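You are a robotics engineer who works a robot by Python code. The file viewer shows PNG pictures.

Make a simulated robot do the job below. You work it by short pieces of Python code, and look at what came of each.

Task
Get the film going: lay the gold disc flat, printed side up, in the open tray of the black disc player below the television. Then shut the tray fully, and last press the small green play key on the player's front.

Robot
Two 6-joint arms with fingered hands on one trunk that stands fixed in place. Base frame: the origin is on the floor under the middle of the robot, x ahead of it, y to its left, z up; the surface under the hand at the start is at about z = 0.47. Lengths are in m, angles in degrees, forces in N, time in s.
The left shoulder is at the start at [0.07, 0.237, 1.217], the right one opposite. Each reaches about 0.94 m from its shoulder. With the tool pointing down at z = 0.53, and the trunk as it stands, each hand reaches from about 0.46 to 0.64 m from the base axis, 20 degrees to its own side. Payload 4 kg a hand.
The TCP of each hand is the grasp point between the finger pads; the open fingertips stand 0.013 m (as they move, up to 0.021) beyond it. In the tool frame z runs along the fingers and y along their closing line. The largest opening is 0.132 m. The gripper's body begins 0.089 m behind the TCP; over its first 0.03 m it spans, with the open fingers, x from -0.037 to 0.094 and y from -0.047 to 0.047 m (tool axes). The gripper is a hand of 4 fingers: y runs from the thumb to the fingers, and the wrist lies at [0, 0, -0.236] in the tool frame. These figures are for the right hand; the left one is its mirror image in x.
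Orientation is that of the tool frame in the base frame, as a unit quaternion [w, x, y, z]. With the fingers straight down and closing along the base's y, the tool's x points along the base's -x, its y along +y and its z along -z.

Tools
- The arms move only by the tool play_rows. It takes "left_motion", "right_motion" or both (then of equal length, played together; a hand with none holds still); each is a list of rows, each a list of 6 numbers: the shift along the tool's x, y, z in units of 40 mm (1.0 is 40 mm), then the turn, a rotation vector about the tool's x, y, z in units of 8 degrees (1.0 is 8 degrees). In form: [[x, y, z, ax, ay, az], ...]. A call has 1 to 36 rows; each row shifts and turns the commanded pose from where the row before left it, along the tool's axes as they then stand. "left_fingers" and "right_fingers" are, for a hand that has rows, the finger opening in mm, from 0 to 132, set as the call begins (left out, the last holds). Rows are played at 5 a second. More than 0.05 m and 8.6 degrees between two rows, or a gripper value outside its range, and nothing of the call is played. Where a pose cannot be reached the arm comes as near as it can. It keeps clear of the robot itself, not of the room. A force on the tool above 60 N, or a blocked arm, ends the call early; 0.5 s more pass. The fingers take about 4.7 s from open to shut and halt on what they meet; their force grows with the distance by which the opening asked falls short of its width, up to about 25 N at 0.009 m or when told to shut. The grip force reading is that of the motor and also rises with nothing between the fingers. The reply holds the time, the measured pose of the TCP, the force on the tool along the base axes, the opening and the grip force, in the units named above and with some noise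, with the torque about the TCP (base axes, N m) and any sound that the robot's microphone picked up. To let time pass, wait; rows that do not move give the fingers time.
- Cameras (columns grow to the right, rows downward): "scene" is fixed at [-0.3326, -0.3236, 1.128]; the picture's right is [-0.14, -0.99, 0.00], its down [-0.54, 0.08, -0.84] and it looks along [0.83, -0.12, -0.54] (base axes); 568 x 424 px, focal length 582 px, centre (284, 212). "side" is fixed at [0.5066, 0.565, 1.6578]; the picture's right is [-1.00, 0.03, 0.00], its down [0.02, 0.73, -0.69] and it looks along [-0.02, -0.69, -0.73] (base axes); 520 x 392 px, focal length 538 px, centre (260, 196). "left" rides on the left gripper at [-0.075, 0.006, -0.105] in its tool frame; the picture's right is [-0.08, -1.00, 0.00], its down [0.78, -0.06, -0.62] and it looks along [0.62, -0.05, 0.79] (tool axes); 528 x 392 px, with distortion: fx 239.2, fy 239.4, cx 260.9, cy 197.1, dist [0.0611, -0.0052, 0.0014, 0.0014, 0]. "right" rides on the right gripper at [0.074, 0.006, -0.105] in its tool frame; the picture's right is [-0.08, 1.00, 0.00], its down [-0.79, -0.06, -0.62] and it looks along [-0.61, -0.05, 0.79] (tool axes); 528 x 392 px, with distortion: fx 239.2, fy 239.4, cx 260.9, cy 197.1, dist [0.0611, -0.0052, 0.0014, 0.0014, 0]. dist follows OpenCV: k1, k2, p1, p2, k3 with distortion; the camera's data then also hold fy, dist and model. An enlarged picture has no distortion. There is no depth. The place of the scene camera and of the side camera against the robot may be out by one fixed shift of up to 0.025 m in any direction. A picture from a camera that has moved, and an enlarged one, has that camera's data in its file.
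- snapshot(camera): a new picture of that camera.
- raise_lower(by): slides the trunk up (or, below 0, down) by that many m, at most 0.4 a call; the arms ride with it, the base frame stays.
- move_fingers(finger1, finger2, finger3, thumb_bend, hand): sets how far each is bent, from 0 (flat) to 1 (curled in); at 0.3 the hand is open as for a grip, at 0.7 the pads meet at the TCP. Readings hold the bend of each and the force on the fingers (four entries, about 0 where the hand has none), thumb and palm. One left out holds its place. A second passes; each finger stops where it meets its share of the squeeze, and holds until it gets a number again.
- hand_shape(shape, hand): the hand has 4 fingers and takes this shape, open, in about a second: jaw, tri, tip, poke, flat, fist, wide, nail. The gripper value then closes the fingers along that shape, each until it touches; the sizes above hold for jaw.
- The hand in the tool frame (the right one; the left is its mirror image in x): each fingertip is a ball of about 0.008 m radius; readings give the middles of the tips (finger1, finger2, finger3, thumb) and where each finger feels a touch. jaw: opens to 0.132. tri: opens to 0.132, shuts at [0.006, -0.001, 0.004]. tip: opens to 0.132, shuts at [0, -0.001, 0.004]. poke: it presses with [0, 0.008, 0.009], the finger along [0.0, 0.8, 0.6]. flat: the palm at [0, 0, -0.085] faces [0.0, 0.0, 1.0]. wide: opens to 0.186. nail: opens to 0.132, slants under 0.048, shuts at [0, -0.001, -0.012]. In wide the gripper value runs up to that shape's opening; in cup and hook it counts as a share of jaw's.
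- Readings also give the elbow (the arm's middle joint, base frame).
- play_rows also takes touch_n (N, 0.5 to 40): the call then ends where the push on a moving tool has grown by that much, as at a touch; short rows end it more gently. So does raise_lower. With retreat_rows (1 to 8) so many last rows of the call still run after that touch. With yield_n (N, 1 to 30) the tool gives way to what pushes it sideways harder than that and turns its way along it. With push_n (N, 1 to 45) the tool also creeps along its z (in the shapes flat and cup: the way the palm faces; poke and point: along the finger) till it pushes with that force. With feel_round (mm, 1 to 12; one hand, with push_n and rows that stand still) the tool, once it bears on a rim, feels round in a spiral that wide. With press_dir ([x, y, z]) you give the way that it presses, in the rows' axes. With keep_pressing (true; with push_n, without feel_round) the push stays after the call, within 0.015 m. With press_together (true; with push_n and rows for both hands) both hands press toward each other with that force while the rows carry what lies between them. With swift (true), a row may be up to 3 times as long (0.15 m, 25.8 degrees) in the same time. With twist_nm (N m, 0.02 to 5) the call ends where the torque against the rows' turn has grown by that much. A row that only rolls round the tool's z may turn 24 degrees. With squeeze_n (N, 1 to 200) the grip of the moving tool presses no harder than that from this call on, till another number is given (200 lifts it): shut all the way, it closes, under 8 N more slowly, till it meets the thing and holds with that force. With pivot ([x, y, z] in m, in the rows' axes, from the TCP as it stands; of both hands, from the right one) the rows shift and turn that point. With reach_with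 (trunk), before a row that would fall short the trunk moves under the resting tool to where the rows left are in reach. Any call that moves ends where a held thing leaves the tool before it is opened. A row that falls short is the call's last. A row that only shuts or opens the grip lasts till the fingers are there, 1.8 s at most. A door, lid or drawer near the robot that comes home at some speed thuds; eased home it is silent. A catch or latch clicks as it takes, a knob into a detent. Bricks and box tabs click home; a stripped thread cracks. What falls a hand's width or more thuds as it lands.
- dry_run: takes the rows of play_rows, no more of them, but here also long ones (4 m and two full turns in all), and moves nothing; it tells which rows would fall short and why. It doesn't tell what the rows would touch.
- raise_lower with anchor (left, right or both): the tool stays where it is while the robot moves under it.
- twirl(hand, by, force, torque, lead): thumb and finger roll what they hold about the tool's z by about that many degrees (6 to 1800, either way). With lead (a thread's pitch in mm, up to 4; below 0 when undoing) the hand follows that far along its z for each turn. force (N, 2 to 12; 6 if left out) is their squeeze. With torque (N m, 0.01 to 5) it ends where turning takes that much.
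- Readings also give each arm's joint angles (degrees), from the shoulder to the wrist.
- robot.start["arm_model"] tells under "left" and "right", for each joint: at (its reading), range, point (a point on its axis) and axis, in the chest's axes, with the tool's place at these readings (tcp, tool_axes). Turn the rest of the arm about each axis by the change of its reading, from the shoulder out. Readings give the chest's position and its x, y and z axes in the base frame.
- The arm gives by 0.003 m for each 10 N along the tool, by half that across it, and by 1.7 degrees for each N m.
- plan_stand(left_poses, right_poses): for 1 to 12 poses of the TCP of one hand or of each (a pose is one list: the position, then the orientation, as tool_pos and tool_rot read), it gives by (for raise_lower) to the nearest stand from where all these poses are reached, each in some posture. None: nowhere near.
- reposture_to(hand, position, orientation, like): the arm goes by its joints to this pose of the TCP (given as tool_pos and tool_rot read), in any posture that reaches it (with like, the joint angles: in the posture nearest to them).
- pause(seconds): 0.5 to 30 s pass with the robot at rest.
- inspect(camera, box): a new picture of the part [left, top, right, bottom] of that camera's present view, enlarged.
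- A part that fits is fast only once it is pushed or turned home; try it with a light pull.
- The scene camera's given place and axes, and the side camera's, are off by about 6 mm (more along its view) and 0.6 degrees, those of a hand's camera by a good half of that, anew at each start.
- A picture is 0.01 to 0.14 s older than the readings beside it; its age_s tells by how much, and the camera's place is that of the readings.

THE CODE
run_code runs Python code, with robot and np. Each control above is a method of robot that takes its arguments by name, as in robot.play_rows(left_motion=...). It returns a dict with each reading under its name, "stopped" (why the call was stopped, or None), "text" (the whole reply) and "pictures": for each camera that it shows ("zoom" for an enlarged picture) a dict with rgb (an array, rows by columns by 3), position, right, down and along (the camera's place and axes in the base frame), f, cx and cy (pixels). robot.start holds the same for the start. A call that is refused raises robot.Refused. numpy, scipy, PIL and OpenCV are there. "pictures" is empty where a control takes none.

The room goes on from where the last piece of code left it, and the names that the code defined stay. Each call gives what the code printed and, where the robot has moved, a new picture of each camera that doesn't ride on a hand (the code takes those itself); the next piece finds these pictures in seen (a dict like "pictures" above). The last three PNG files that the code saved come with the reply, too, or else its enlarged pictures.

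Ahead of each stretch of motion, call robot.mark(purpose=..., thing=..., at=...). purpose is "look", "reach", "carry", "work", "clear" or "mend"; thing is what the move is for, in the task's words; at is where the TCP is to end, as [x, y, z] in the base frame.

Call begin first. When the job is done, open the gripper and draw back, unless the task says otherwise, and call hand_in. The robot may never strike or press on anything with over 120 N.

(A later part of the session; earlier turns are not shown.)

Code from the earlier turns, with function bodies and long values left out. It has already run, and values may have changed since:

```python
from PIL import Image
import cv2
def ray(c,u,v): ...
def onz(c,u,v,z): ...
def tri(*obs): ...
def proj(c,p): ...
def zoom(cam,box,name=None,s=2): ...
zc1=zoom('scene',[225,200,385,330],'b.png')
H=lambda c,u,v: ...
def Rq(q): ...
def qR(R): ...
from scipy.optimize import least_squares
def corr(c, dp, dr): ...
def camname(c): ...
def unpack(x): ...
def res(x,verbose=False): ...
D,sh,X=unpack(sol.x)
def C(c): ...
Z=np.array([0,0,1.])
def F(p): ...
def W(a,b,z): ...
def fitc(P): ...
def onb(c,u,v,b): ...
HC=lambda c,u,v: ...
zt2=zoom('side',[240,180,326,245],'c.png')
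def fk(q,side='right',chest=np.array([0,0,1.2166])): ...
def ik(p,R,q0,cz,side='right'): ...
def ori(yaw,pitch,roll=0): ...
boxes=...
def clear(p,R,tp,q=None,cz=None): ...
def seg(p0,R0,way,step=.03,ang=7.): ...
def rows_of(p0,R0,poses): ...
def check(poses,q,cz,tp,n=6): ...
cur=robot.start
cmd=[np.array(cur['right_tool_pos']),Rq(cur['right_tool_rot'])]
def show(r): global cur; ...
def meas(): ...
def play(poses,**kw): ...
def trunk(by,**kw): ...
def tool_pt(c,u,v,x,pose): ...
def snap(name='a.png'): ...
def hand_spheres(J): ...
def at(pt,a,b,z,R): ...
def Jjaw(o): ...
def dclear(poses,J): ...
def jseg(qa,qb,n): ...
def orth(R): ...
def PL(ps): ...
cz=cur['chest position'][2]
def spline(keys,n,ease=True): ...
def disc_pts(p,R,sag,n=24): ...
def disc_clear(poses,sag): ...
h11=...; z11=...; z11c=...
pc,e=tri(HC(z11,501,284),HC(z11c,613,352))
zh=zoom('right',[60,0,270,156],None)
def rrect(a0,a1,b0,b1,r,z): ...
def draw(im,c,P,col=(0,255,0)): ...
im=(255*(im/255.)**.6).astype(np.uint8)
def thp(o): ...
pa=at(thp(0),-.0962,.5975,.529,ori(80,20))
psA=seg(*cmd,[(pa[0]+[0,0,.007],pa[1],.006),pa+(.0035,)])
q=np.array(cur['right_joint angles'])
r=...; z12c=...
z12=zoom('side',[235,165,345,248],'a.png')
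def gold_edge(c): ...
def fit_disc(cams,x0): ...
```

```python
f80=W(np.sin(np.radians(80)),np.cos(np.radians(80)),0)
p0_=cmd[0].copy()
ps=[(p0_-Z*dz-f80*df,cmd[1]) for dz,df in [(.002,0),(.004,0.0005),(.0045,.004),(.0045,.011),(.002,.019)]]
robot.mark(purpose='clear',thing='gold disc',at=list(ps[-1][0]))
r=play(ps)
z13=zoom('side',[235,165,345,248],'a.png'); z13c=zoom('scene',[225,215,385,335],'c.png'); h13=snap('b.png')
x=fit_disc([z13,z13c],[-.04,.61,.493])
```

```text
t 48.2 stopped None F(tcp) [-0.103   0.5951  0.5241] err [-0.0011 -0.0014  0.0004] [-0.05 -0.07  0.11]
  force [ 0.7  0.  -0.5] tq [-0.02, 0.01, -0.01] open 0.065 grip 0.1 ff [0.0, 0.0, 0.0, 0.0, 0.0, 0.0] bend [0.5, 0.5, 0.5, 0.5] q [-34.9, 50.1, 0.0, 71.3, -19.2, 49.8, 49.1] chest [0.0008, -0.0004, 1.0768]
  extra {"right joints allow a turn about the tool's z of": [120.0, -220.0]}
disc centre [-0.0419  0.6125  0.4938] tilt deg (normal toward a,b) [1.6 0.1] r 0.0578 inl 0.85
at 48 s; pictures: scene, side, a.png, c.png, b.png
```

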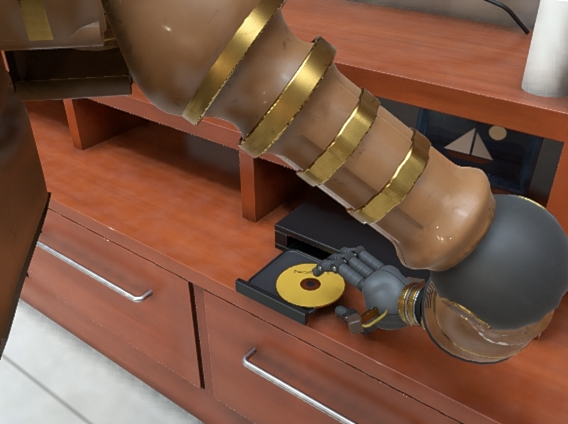

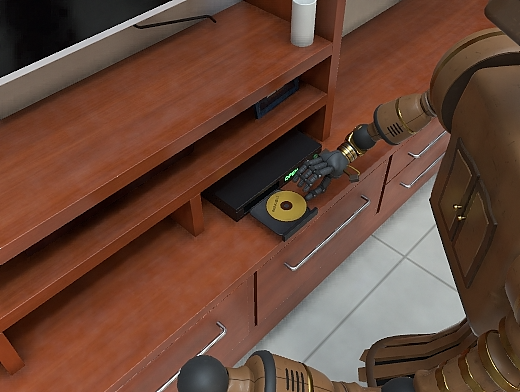

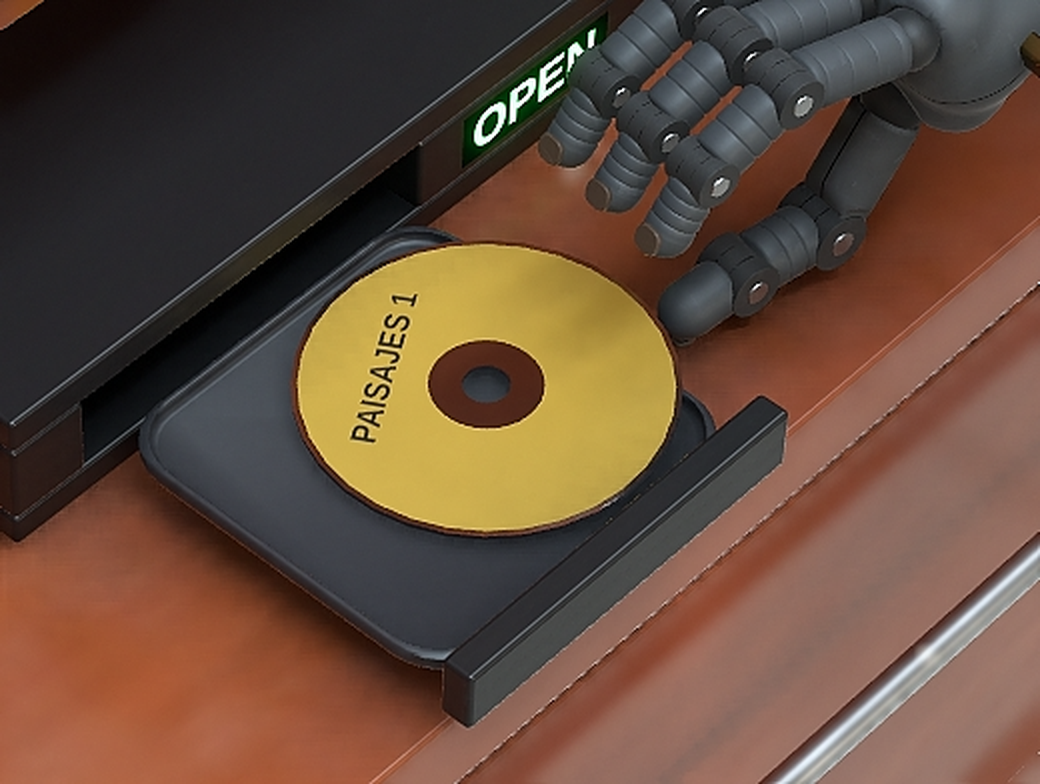

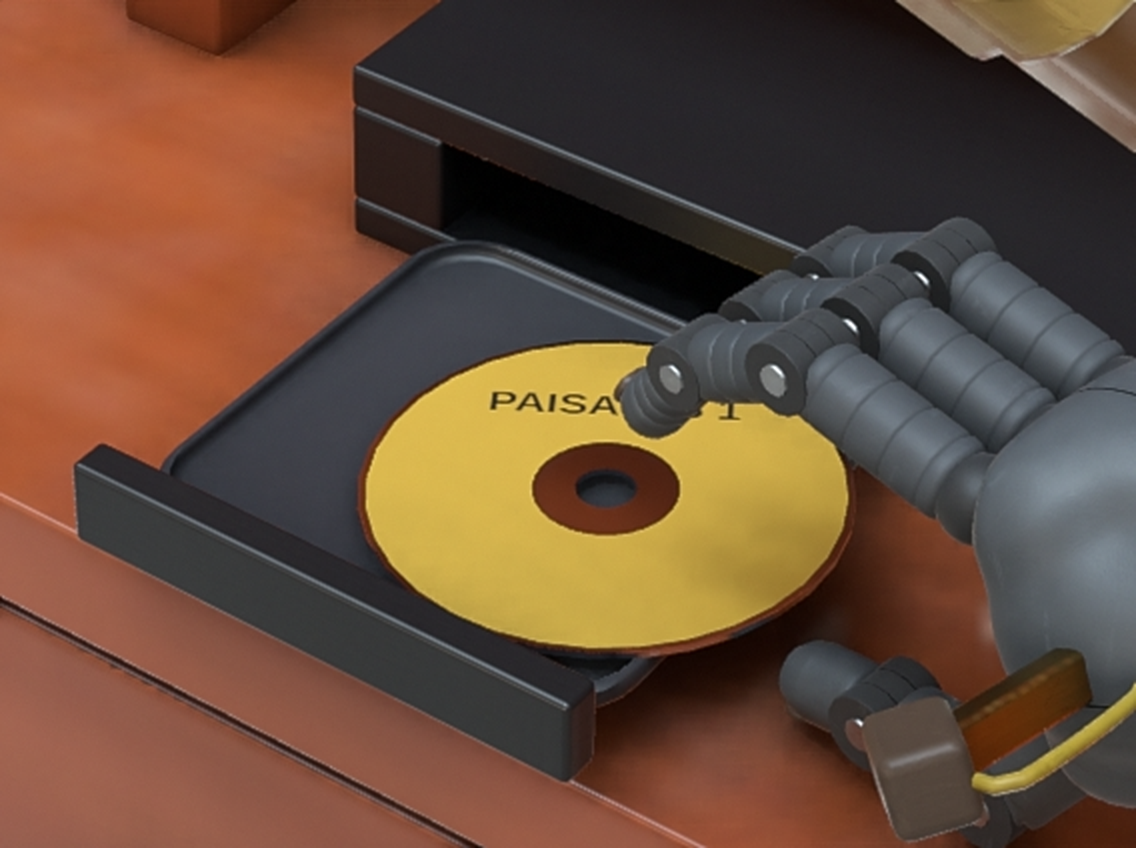

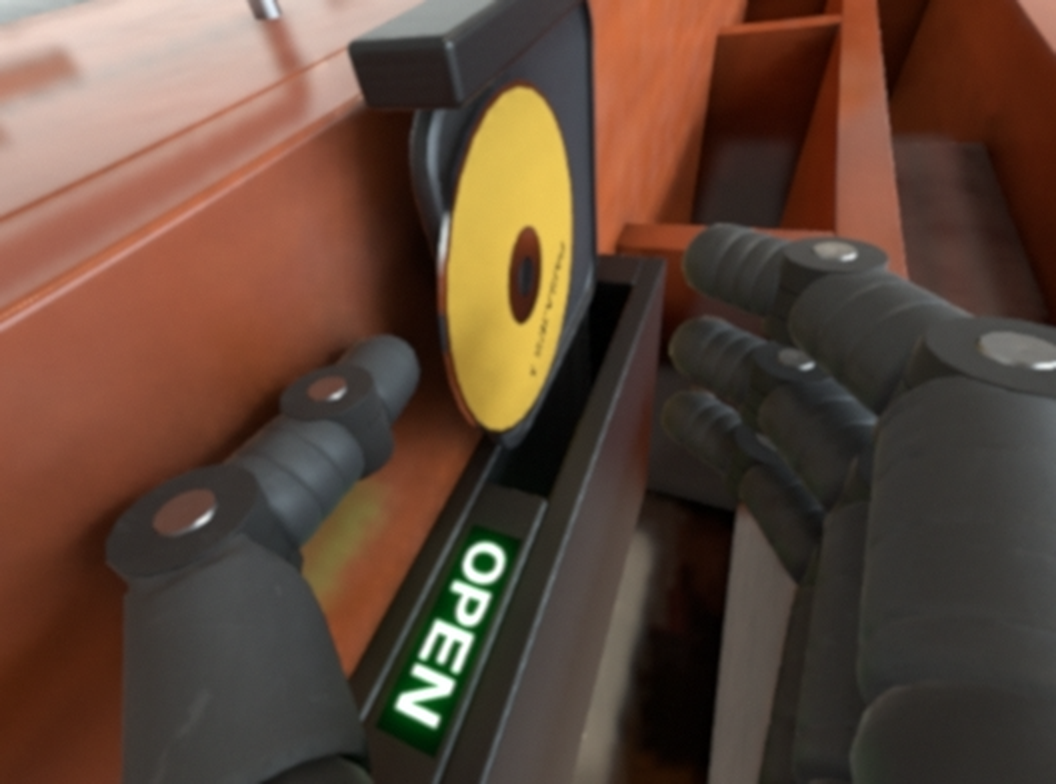

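```python
disc=np.array([-.042,.6125,.4935]); boxes['tray']=([-.0835,.5455,.485],[.0525,.68,.493])
g3=np.array([-.023,.028,.005])
Rs=ori(76,26,80); hov=at(g3,-.025,.6130,.508,Rs); hF=F(hov[0]); c0=F(cmd[0]); print(c0,hF)
ps=spline([[0,*c0,80,23,0],[.22,c0[0]-.004,c0[1],c0[2]+.022,80,24,12],[.45,-.088,.595,.551,79,25,34],[.75,-.052,.592,.542,77,26,63],[1,*hF,76,26,80]],14)
q=np.array(cur['right_joint angles']); check(ps,q,cz,Jjaw(40),8); check(ps[:6],q,cz,Jjaw(66)); print(dclear(ps,Jjaw(40)),dclear(ps[:6],Jjaw(66)))
print(np.abs(np.linalg.norm(np.array(rows_of(*cmd,ps))[:,3:],axis=1)).max()*8)
ps2=seg(*ps[-1],[at(g3,-.025,.6130,.496,Rs)+(.001,)])
check([at(g3,-.025,.613,.5,Rs),at(g3,.002,.613,.499,Rs)],q,cz,Jjaw(40),10)
print(robot.dry_run(right_motion=rows_of(*cmd,ps+ps2))['text'])
```

```text
[-0.1018  0.5965  0.5237] [-0.0142  0.5832  0.5262]
n 14 ikerr 0.0 q [-33.  45.   0.  85. -34.  31. 143.] min [-41.  45.   0.  72. -34.  31.  51.] max [-33.  56.   0.  85. -12.  50. 143.]
    [('f3tip-tray', 7.0), ('thd-bezel', 7.3), ('thdip-bezel', 8.3), ('thtip-bezel', 8.6), ('f3d-tray', 11.4), ('thpip-ledge', 11.8), ('thm-bezel', 13.3), ('thm-ledge', 14.6)]
n 6 ikerr 0.0 q [-41.  56.   0.  80. -12.  42.  77.] min [-41.  51.   0.  72. -19.  42.  51.] max [-35.  56.   0.  80. -12.  50.  77.]
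    [('thtip-ledge', 7.3), ('thdip-ledge', 7.6), ('thd-ledge', 7.9), ('thm-ledge', 9.6), ('thpip-ledge', 10.3), ('thtip-tray', 19.1)]
(0.0028, 'thtip', 0) (0.0084, 'thtip', 0)
10.508160219475743
n 2 ikerr 0.0 q [-29.  41.   0.  85. -44.  31. 149.] min [-32.  41.   0.  84. -44.  31. 143.] max [-29.  44.   0.  85. -35.  33. 149.]
    [('f3tip-tray', -2.0), ('thdip-bezel', -0.7), ('thd-bezel', -0.4), ('f3d-tray', 2.4), ('thtip-bezel', 4.1), ('thm-bezel', 4.3), ('f3dip-tray', 5.8), ('thtip-tray', 8.6), ('thpip-bezel', 11.0), ('thd-tray', 11.7)]
every row is in reach
right fingertips at the last pose, as now bent (base frame): [[0.435, -0.443, 0.54], [0.429, -0.452, 0.52], [0.423, -0.461, 0.499], [0.381, -0.386, 0.507]]
at 48 s; pictures: scene, side
```

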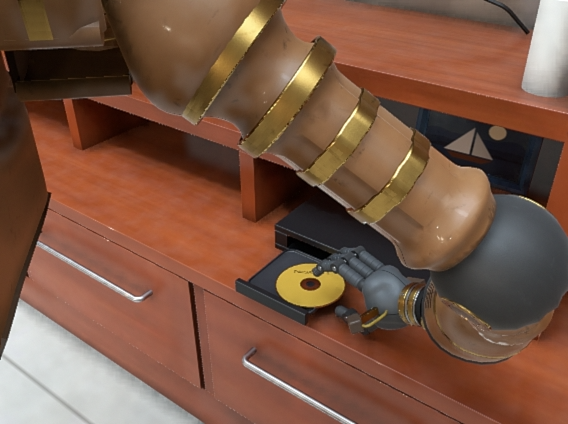

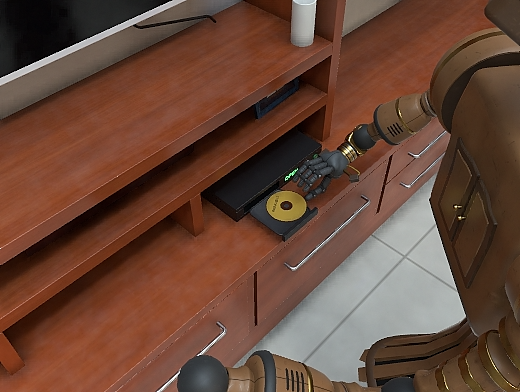

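```python
g3=np.array([-.023,.014,.005])
Rs=ori(80,30,72); hov=at(g3,-.026,.6160,.508,Rs); hF=F(hov[0])
ps=spline([[0,*c0,80,23,0],[.22,c0[0]-.006,c0[1],c0[2]+.018,80,24.5,13],[.45,-.090,.597,.546,80,26,32],[.75,-.054,.599,.539,80,28.5,56],[1,*hF,80,30,72]],16)
check(ps,q,cz,Jjaw(12),6)
dd=[dclear([pp],Jjaw(max(12,66-5.6*(i+2))))[0] for i,pp in enumerate(ps)]; print(dd)
mr=np.linalg.norm(np.array(rows_of(*cmd,ps))[:,3:],axis=1).max()*8; print(mr)
ps2=seg(*ps[-1],[at(g3,-.026,.6160,.495,Rs)+(.001,)])
check([at(g3,-.026,.616,.499,Rs),at(g3,.001,.616,.498,Rs)],q,cz,Jjaw(12),10)
cl=clear(*at(g3,-.026,.616,.498,Rs),Jjaw(12)); mb=min(v for k,v in cl.items() if 'bezel' in k); print(mb)
if min(dd)>.003 and mr<8.6 and mb>.004:
    robot.mark(purpose='reach',thing='gold disc',at=list(at(g3,-.026,.616,.5,Rs)[0]))
    r=play(ps,right_fingers=12,squeeze_n=200)
    if not r['stopped']:
        r=play(ps2,touch_n=1.8); print(r['right_fingertips'])
        p,R=meas(); print('f3 tip',F(p+R@np.array(cur['right_fingertips'][2])))
    z14=zoom('side',[235,165,345,248],'a.png'); z14c=zoom('scene',[225,215,385,335],'c.png'); h14=snap('b.png')
    x=fit_disc([z14,z14c],[-.04,.61,.493])
```

```text
n 16 ikerr 0.0 q [-30.  48.   0.  84. -43.  34. 144.] min [-40.  48.   0.  71. -43.  34.  51.] max [-30.  56.   0.  84. -14.  50. 144.]
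    [('f3tip-tray', 6.9), ('f3d-tray', 12.5), ('thpip-bezel', 13.3), ('thm-bezel', 13.9), ('thpip-ledge', 14.0), ('f3dip-tray', 17.1)]
[0.0054, 0.0065, 0.01, 0.0149, 0.0189, 0.0217, 0.0245, 0.0264, 0.0266, 0.0267, 0.0244, 0.0194, 0.0147, 0.0107, 0.0076, 0.0054]
7.400629671013546
n 2 ikerr 0.0 q [-26.  43.   0.  83. -53.  35. 149.] min [-29.  43.   0.  82. -53.  35. 144.] max [-26.  46.   0.  83. -45.  36. 149.]
    [('f3tip-tray', -3.1), ('f3d-tray', 2.5), ('thpip-bezel', 3.3), ('thm-bezel', 6.1), ('f3dip-tray', 7.1), ('thtip-tray', 7.2), ('thd-tray', 9.6), ('thdip-tray', 11.0), ('thm-tray', 15.0), ('thdip-bezel', 15.6)]
0.0032776493124027743
at 48 s; pictures: none, as the robot has not moved
```

```python
Rs=ori(80,30,77); hov=at(g3,-.026,.618,.508,Rs); hF=F(hov[0])
ps=spline([[0,*c0,80,23,0],[.22,c0[0]-.006,c0[1],c0[2]+.018,80,24.5,14],[.45,-.090,.597,.546,80,26,34],[.75,-.054,.600,.539,80,28.5,60],[1,*hF,80,30,77]],16)
check(ps,q,cz,Jjaw(12),6)
dd=[dclear([pp],Jjaw(max(12,66-5.6*(i+2))))[0] for i,pp in enumerate(ps)]
mr=np.linalg.norm(np.array(rows_of(*cmd,ps))[:,3:],axis=1).max()*8
ps2=seg(*ps[-1],[at(g3,-.026,.618,.495,Rs)+(.001,)])
cl=clear(*at(g3,-.026,.618,.498,Rs),Jjaw(12)); mb=min(v for k,v in cl.items() if 'bezel' in k); print(min(dd),mr,mb)
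if min(dd)>.003 and mr<8.6 and mb>.004:
    robot.mark(purpose='reach',thing='gold disc',at=list(at(g3,-.026,.618,.5,Rs)[0]))
    r=play(ps,right_fingers=12)
    if not r['stopped']:
        r=play(ps2,touch_n=1.8); print(r['right_fingertips'])
        p,R=meas(); print('f3 tip',F(p+R@np.array(cur['right_fingertips'][2])))
    z14=zoom('side',[235,165,345,248],'a.png'); z14c=zoom('scene',[225,215,385,335],'c.png'); h14=snap('b.png')
    x=fit_disc([z14,z14c],[-.04,.61,.493])
```

```text
n 16 ikerr 0.0 q [-30.  48.   0.  84. -44.  35. 149.] min [-40.  48.   0.  71. -44.  35.  51.] max [-30.  56.   0.  84. -14.  50. 149.]
    [('f3tip-tray', 7.0), ('f3d-tray', 12.0), ('thpip-ledge', 14.0), ('f3dip-tray', 16.1), ('thpip-bezel', 18.3), ('thtip-tray', 18.9)]
0.0054 7.891281643225698 0.008617037863329114
t 51.9 stopped None F(tcp) [-0.018   0.5993  0.5274] err [-0.0005 -0.0011  0.0002] [-0.15  0.11  0.07]
  force [0.5 0.5 0.2] tq [0.02, -0.02, -0.01] open 0.0122 grip 0.1 ff [0.1, 0.0, 0.0, 0.1, 0.0, 0.1] bend [0.66, 0.66, 0.66, 0.66] q [-30.7, 48.4, 0.0, 84.3, -42.7, 34.0, 148.8] chest [0.001, -0.0004, 1.0768]
  extra {"right joints allow a turn about the tool's z of": [20.0, -320.0]}
t 54.3 stopped stopped in row 10 (right hand): the force on the tool changed by as much as was asked; the commanded pose now lies on the row's line, as far along as the tool got F(tcp) [-0.0192  0.5993  0.5208] err [-0.0017 -0.001   0.0066] [-0.06  0.01 -0.01]
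  force [-0.4  0.3  1.6] tq [-0.01, -0.05, -0.05] open 0.0121 grip 0.0 ff [0.0, 0.1, 1.6, 0.0, 0.1, 0.0] bend [0.66, 0.66, 0.66, 0.66] q [-29.4, 47.0, 0.0, 82.7, -44.3, 35.0, 148.9] chest [0.0008, -0.0003, 1.0768]
  extra {'right_touch': [None, None, [-0.0281, 0.0128, 0.0153], None], "right joints allow a turn about the tool's z of": [20.0, -320.0], 'stopped in row 10 (right hand)': "the force on the tool changed by as much as was asked; the commanded pose now lies on the row's line, as far along as the tool got"}
[[0.0239, 0.0132, 0.0053], [-0.0002, 0.0142, 0.0048], [-0.0235, 0.0135, 0.0053], [-0.0002, -0.0157, 0.0027]]
f3 tip [-0.0277  0.6166  0.501 ]
disc centre [-0.2064  0.6453  0.4775] tilt deg (normal toward a,b) [  6020923.4 -29003111.3] r 0.1822 inl 0.23
at 54 s; pictures: scene, side, a.png, c.png, b.png
```

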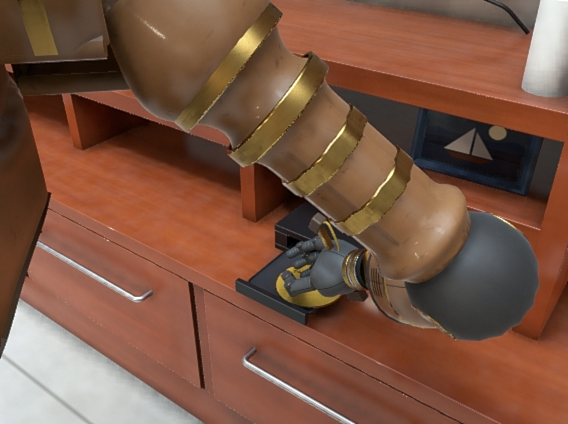

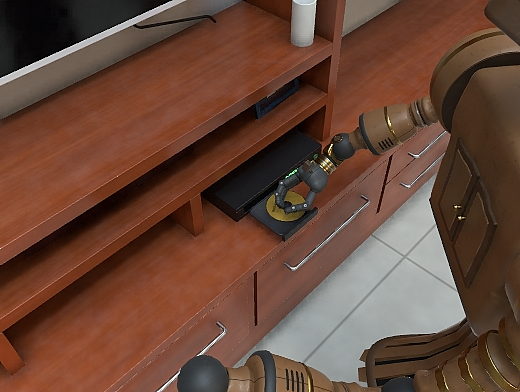

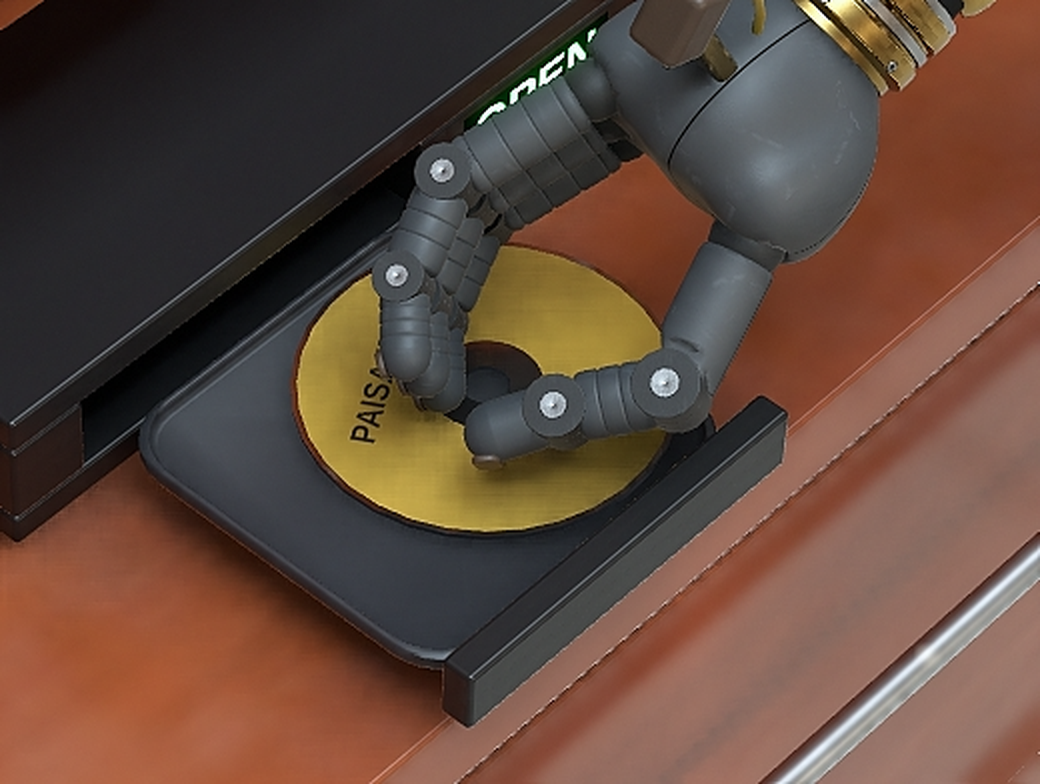

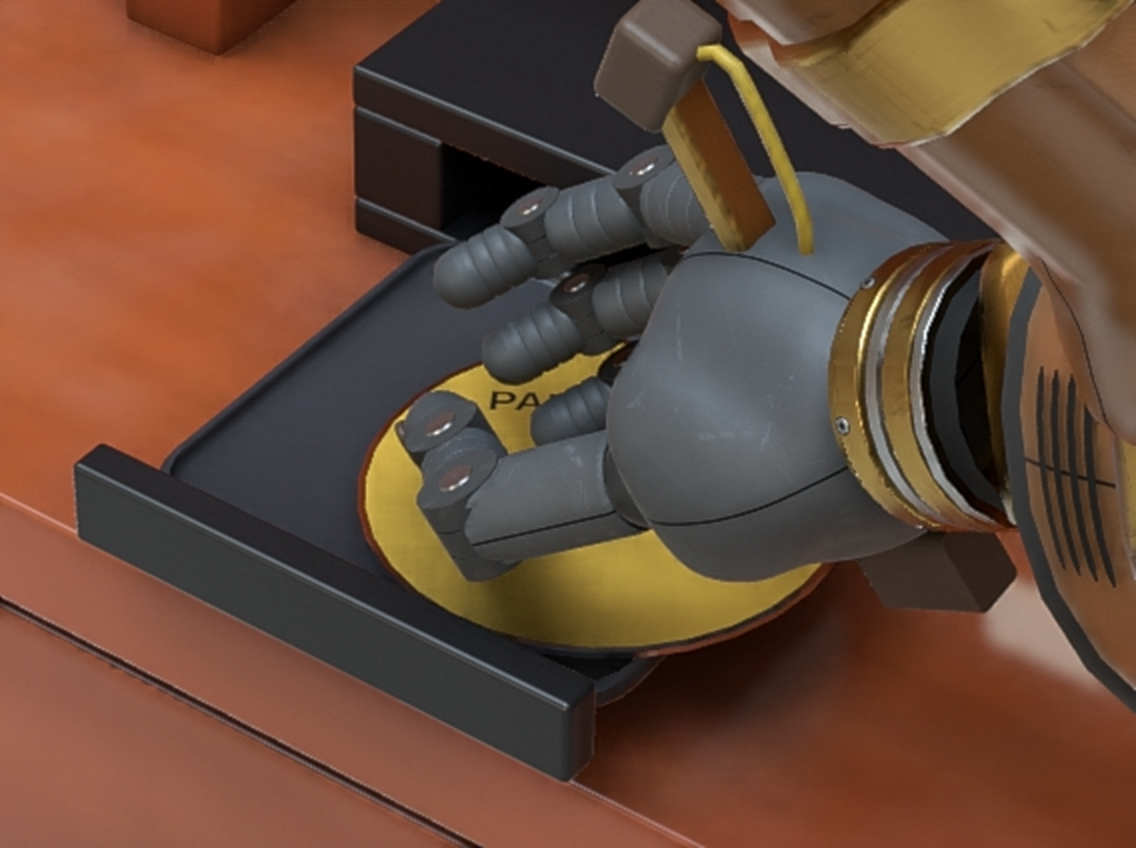

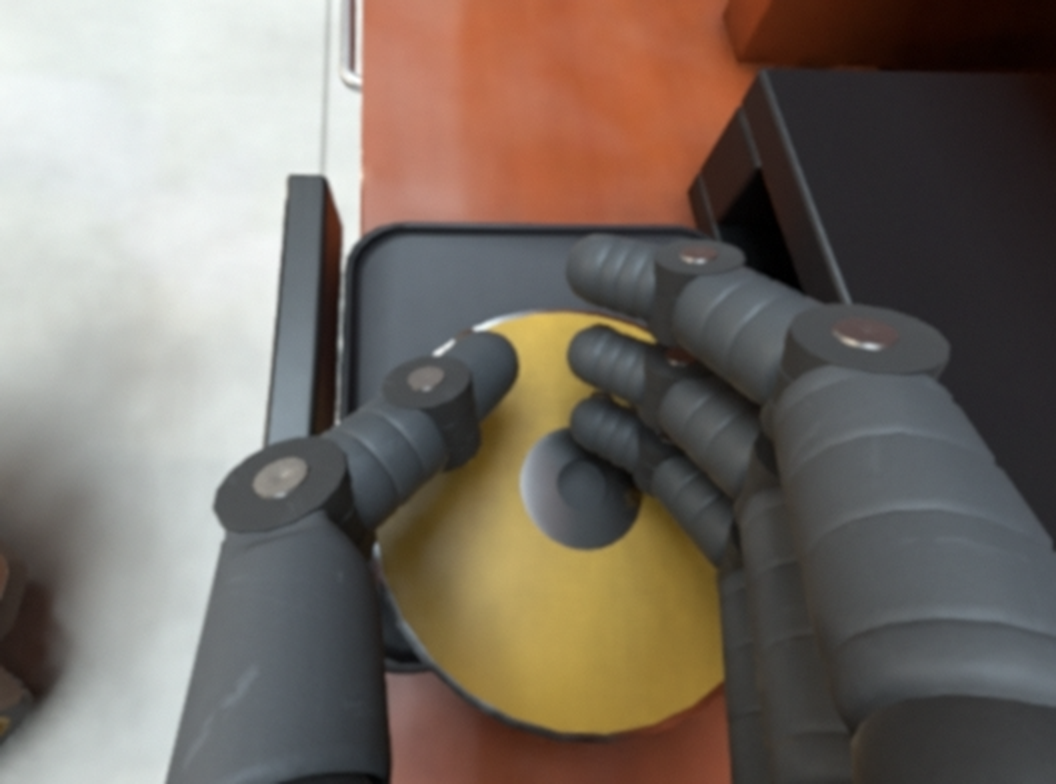

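```python
cmd[0][2]=.5198
ps=seg(*cmd,[(cmd[0]+W(.0272,0,-.0008),cmd[1],.0035)])
robot.mark(purpose='work',thing='gold disc',at=list(ps[-1][0]))
down=[float(v) for v in cmd[1].T@[0,0,-1]]
r=play(ps,push_n=2.2,press_dir=down)
z15=zoom('side',[235,165,345,248],'a.png'); z15c=zoom('scene',[225,215,385,335],'c.png'); h15=snap('b.png')
```

```text
t 56.4 stopped None F(tcp) [0.01   0.5993 0.5208] err [ 0.0003 -0.0011  0.0018] [-0.06  0.01 -0.01]
  force [-0.5 -0.6  0.9] tq [-0.03, 0.0, -0.01] open 0.0122 grip 0.1 ff [0.0, 0.1, 1.2, 0.0, 0.1, 0.0] bend [0.66, 0.66, 0.66, 0.66] q [-26.5, 44.2, 0.0, 83.8, -52.4, 34.3, 155.1] chest [0.0008, -0.0003, 1.0769]
  extra {'right_touch': [None, None, [-0.0287, 0.0131, 0.014], None], "right joints allow a turn about the tool's z of": [10.0, -320.0]}
at 56 s; pictures: scene, side, a.png, c.png, b.png
```

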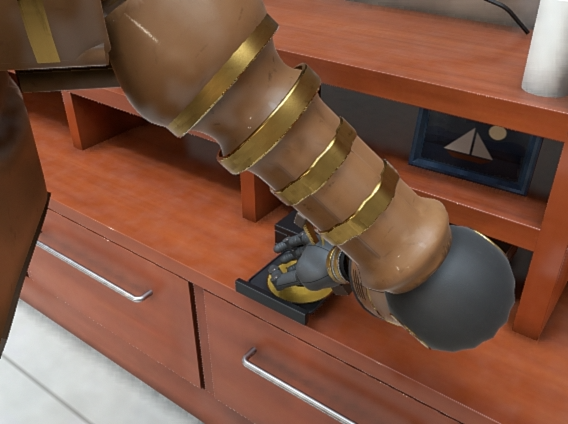

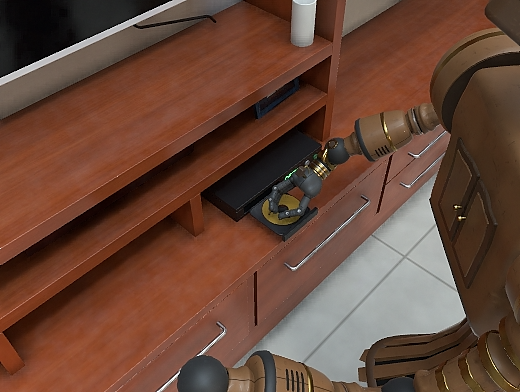

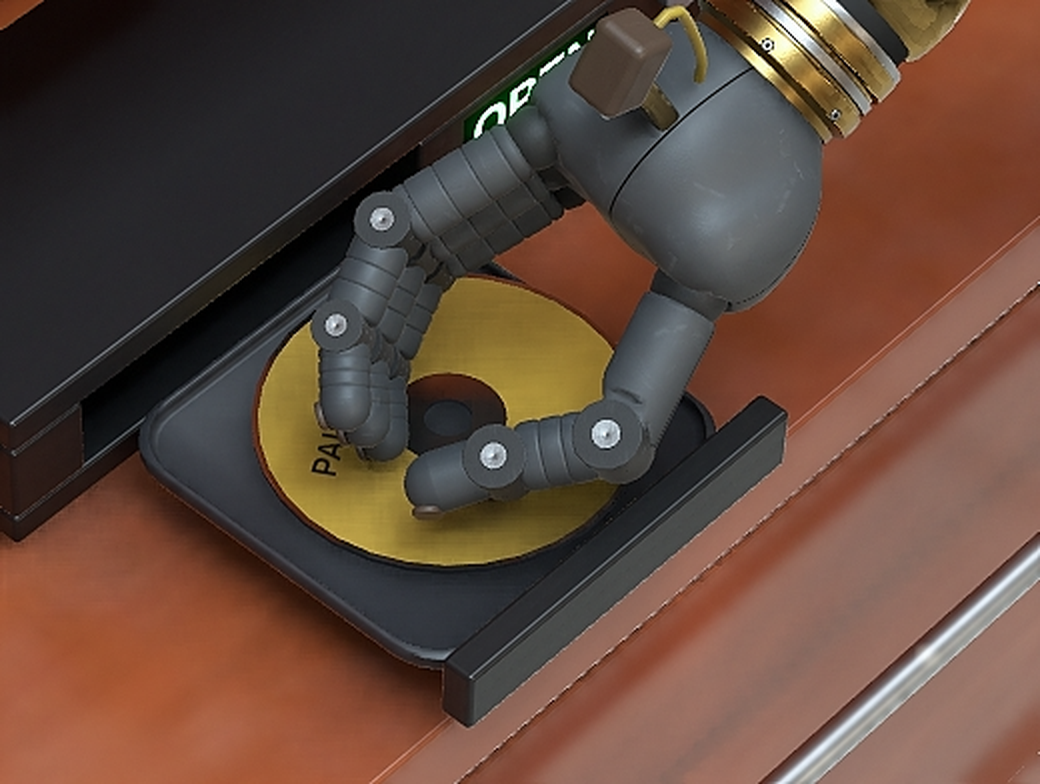

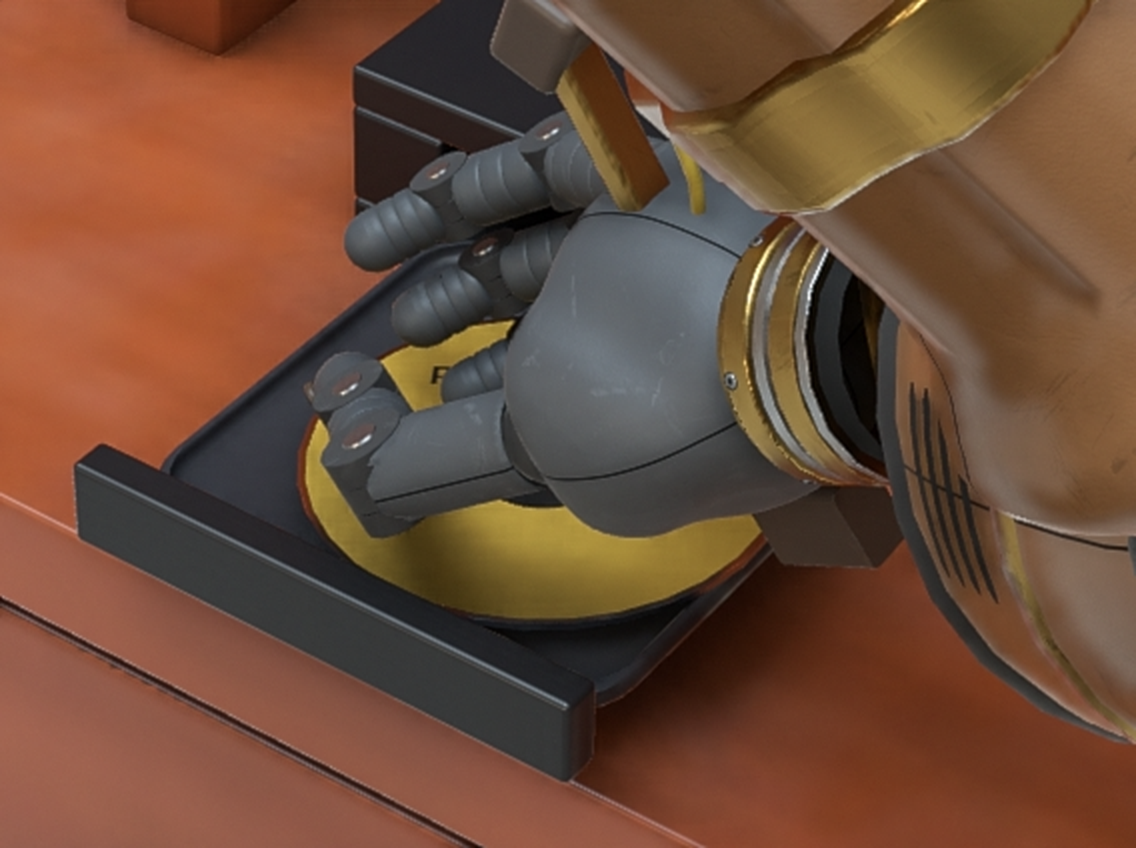

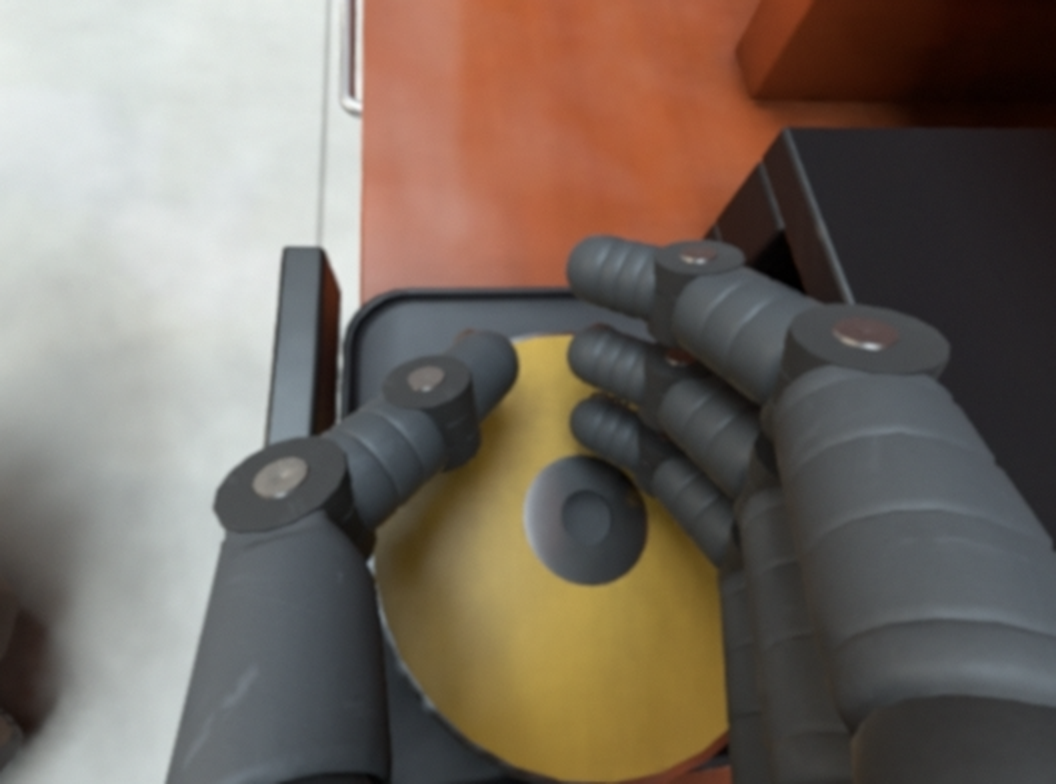

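```python
c_=F(onz(*HC(z15,448,417),.4935)); print('centre',c_,'before',F(onz(*HC(z13,486,384),.4938)))
da=-.0155-c_[0]+.0008
p0_=cmd[0].copy()
ps=[(p0_+W(0,0,-.0007),cmd[1])]+[(p0_+W(da*t,0,-.0007-.0009*t),cmd[1]) for t in (.2,.4,.6,.8,1)]
robot.mark(purpose='work',thing='gold disc',at=list(ps[-1][0]))
r=play(ps)
z16=zoom('side',[235,165,345,248],'a.png'); z16c=zoom('scene',[225,215,385,335],'c.png'); h16=snap('b.png')
```

```text
centre [-0.024   0.612   0.4935] before [-0.0419  0.6125  0.4938]
t 57.9 stopped None F(tcp) [0.019  0.5983 0.5193] err [ 0.     -0.0021  0.0019] [-0.28  0.02 -0.13]
  force [-0.3 -0.3  6. ] tq [-0.07, -0.06, -0.03] open 0.0115 grip 0.0 ff [0.1, 0.0, 5.9, 0.0, 0.1, 0.1] bend [0.66, 0.66, 0.66, 0.66] q [-25.4, 43.1, 0.0, 83.9, -55.2, 34.2, 156.9] chest [0.0005, -0.0001, 1.0769]
  extra {'right_touch': [None, None, [-0.0281, 0.013, 0.0147], None], "right joints allow a turn about the tool's z of": [10.0, -330.0]}
at 58 s; pictures: scene, side, a.png, c.png, b.png
```

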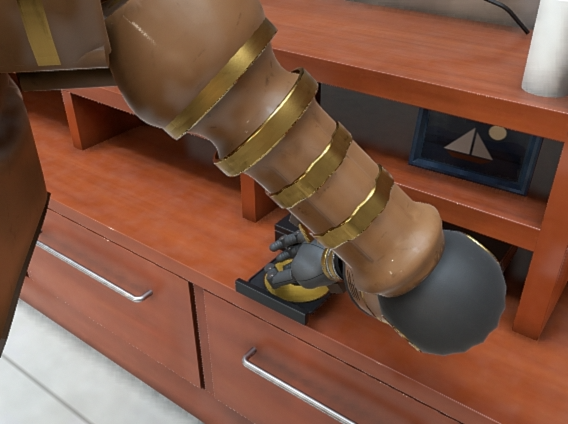

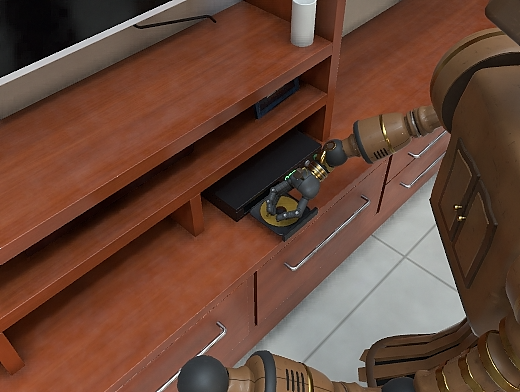

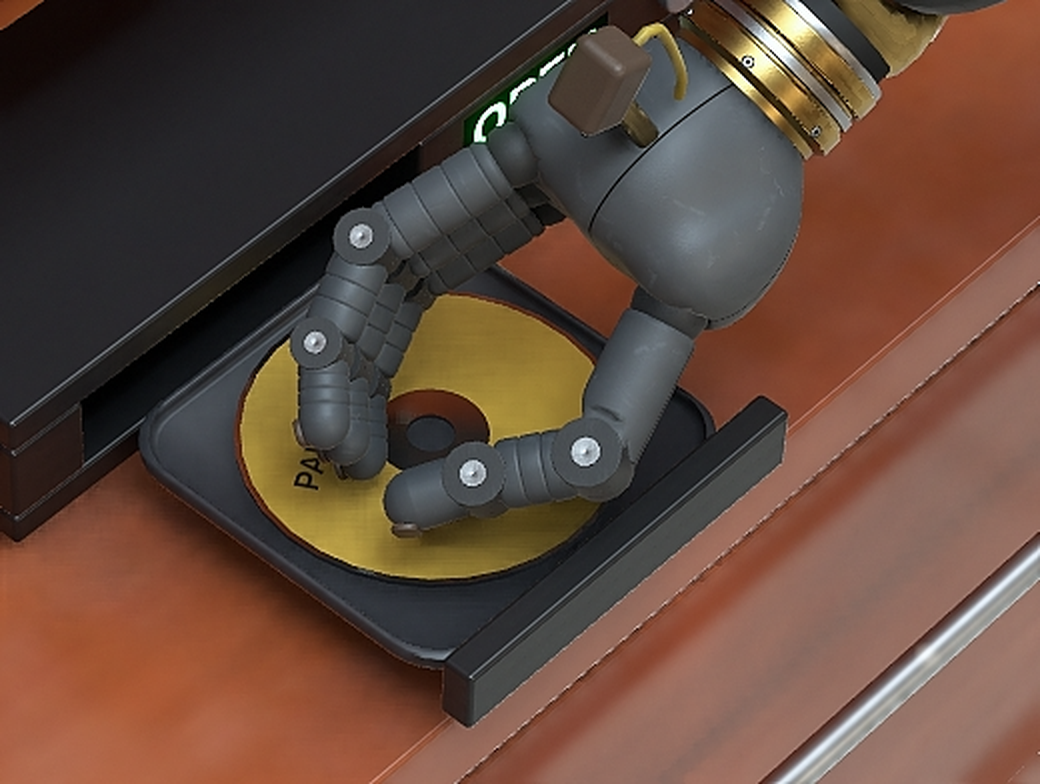

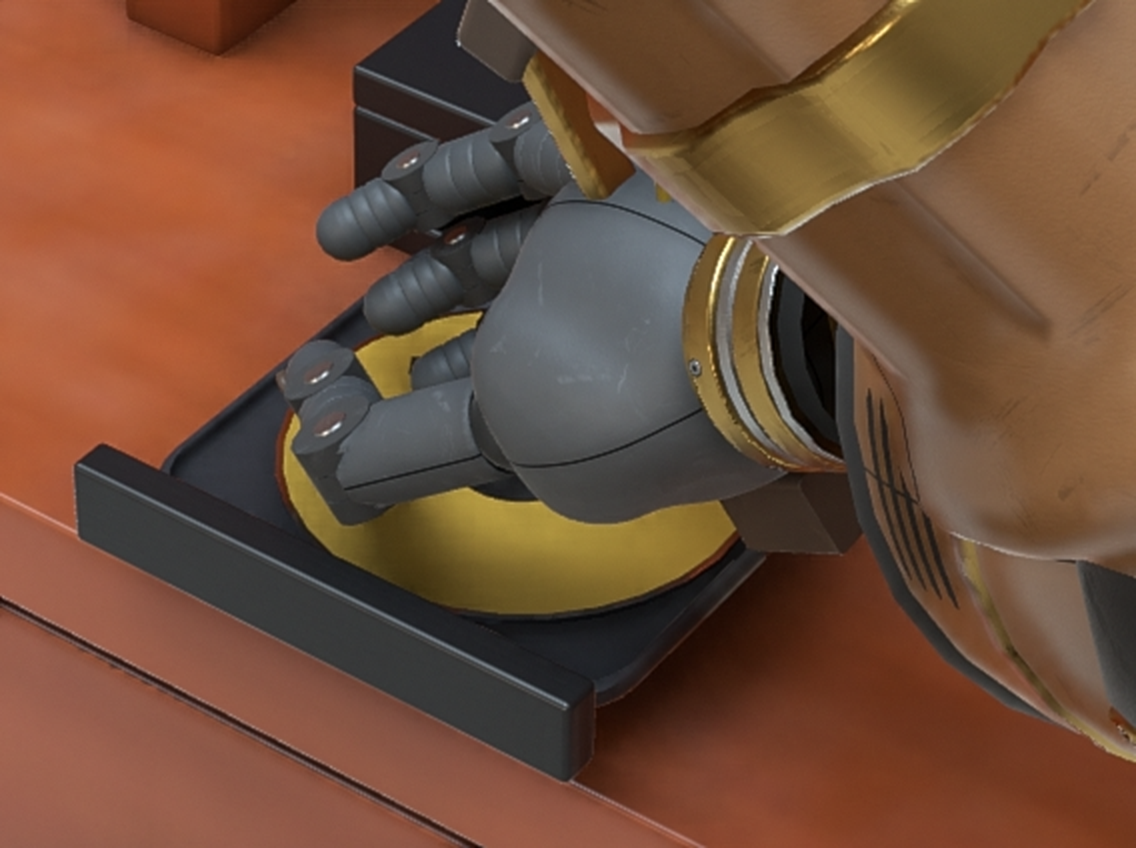

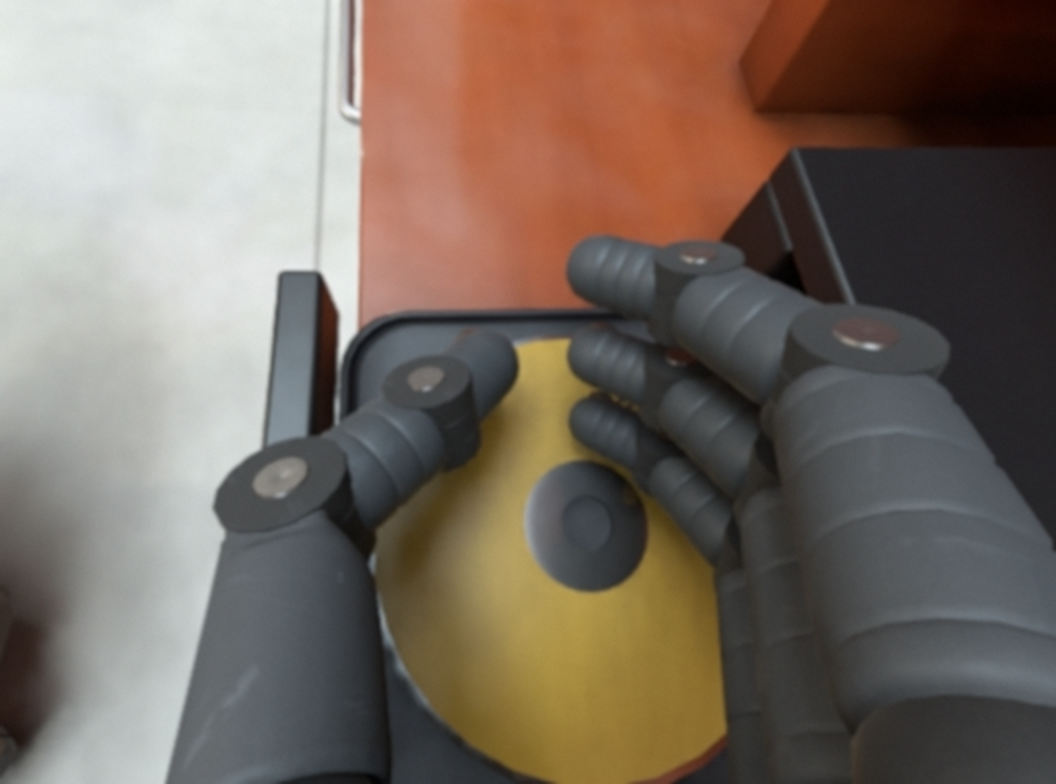

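```python
print('centre',F(onz(*HC(z16,431,433),.492)))
O=60; tO=thp(O); c0=F(cmd[0])
Rb=ori(52,22,5); st=at(tO,-.0155,.511,.4965,Rb); sF=F(st[0]); print(c0,sF)
disc=np.array([-.0155,.6125,.491])
go=spline([[0,*c0,80,30,77],[.2,c0[0]-.001,c0[1]-.004,.545,78,29,70],[.5,.008,.560,.570,67,26,42],[.76,sF[0]+.001,sF[1]+.001,.560,57,23,16],[1,*sF,52,22,5]],18)
q=np.array(cur['right_joint angles']); cz=cur['chest position'][2]
print(np.linalg.norm(np.array(rows_of(*cmd,go))[:,3:],axis=1).max()*8)
qq=q
for i,pp in enumerate(go):
    qq,e=ik(*pp,qq,cz); J=Jjaw(min(O,12+5.6*(i+2))); cl=clear(*pp,J,qq,cz); k=min(cl,key=cl.get); print(i,qq.round(0),round(e,1),k,round(cl[k]*1000,1))
push=seg(*st,[at(tO,-.0155,.678,.4965,Rb)+(.02,)])
for pp in push: qq,e=ik(*pp,qq,cz); print(qq.round(0),round(e,1))
cl=clear(*push[-1],Jjaw(O),qq,cz); print([(k,round(float(v)*1000)) for k,v in sorted(cl.items(),key=lambda x:x[1]) if 'tray' not in k and 'bezel' not in k][:8])
print(robot.dry_run(right_motion=rows_of(*cmd,go+push))['text'])
```

```text
centre [-0.0166  0.6122  0.492 ]
[0.019  0.6004 0.5174] [-0.0086  0.5207  0.534 ]
7.741635948101128
0 [-25.  43.   0.  84. -55.  34. 157.] 0.0 f3tip-tray 1.9
1 [-26.  44.   0.  85. -54.  34. 156.] 0.0 f3tip-tray 7.7
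2 [-27.  45.   0.  86. -53.  33. 155.] 0.0 f3tip-tray 15.0
3 [-28.  46.   0.  88. -52.  31. 153.] 0.0 thdip-bezel 21.5
4 [-30.  47.   0.  90. -49.  28. 149.] 0.0 thdip-bezel 24.4
5 [-33.  48.   0.  93. -45.  25. 142.] 0.0 thtip-bezel 26.3
6 [-36.  49.   0.  97. -39.  20. 132.] 0.0 thtip-bezel 25.8
7 [-39.  49.   0. 100. -30.  15. 116.] 0.0 thtip-bezel 25.7
8 [-42.  48.   0. 103. -14.  12.  92.] 0.0 thtip-bezel 24.8
9 [-45.  46.   0. 105.   6.  10.  62.] 0.0 thtip-bezel 22.6
10 [-46.  43.   0. 106.  22.  10.  37.] 0.0 thtip-bezel 21.3
11 [-47.  40.   0. 107.  30.  11.  21.] 0.0 thtip-bezel 20.6
12 [-47.  38.   0. 106.  33.  11.  12.] 0.0 thtip-bezel 19.3
13 [-47.  36.   0. 105.  33.  11.   7.] 0.0 thtip-bezel 17.2
14 [-46.  34.   0. 104.  32.  12.   5.] 0.0 thtip-bezel 15.2
15 [-46.  33.   0. 103.  30.  12.   4.] 0.0 thtip-bezel 13.5
16 [-45.  32.   0. 103.  29.  12.   4.] 0.0 thtip-bezel 11.9
17 [-44.  31.   0. 102.  29.  12.   3.] 0.0 thtip-bezel 10.8
[-43.  33.   0. 100.  28.  12.   6.] 0.0
[-41.  34.   0.  99.  26.  11.   9.] 0.0
[-39.  36.   0.  97.  23.  11.  14.] 0.0
[-37.  37.   0.  95.  18.  11.  20.] 0.0
[-35.  38.   0.  93.  13.  11.  27.] 0.0
[-32.  39.   0.  90.   6.  12.  34.] 0.0
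[-30.  40.   0.  88.  -0.  12.  42.] 0.0
[-27.  40.   0.  85.  -7.  13.  49.] 0.0
[-25.  40.   0.  82. -13.  14.  56.] 0.0
[('thtip-player', -2), ('thd-player', 5), ('thdip-player', 10), ('thdip-ledge', 15), ('thpip-ledge', 15), ('thm-ledge', 16), ('thd-ledge', 16), ('thtip-ledge', 16)]
every row is in reach
right fingertips at the last pose, as now bent (base frame): [[0.487, -0.469, 0.548], [0.489, -0.492, 0.546], [0.492, -0.515, 0.544], [0.476, -0.491, 0.519]]
at 58 s; pictures: scene, side
```

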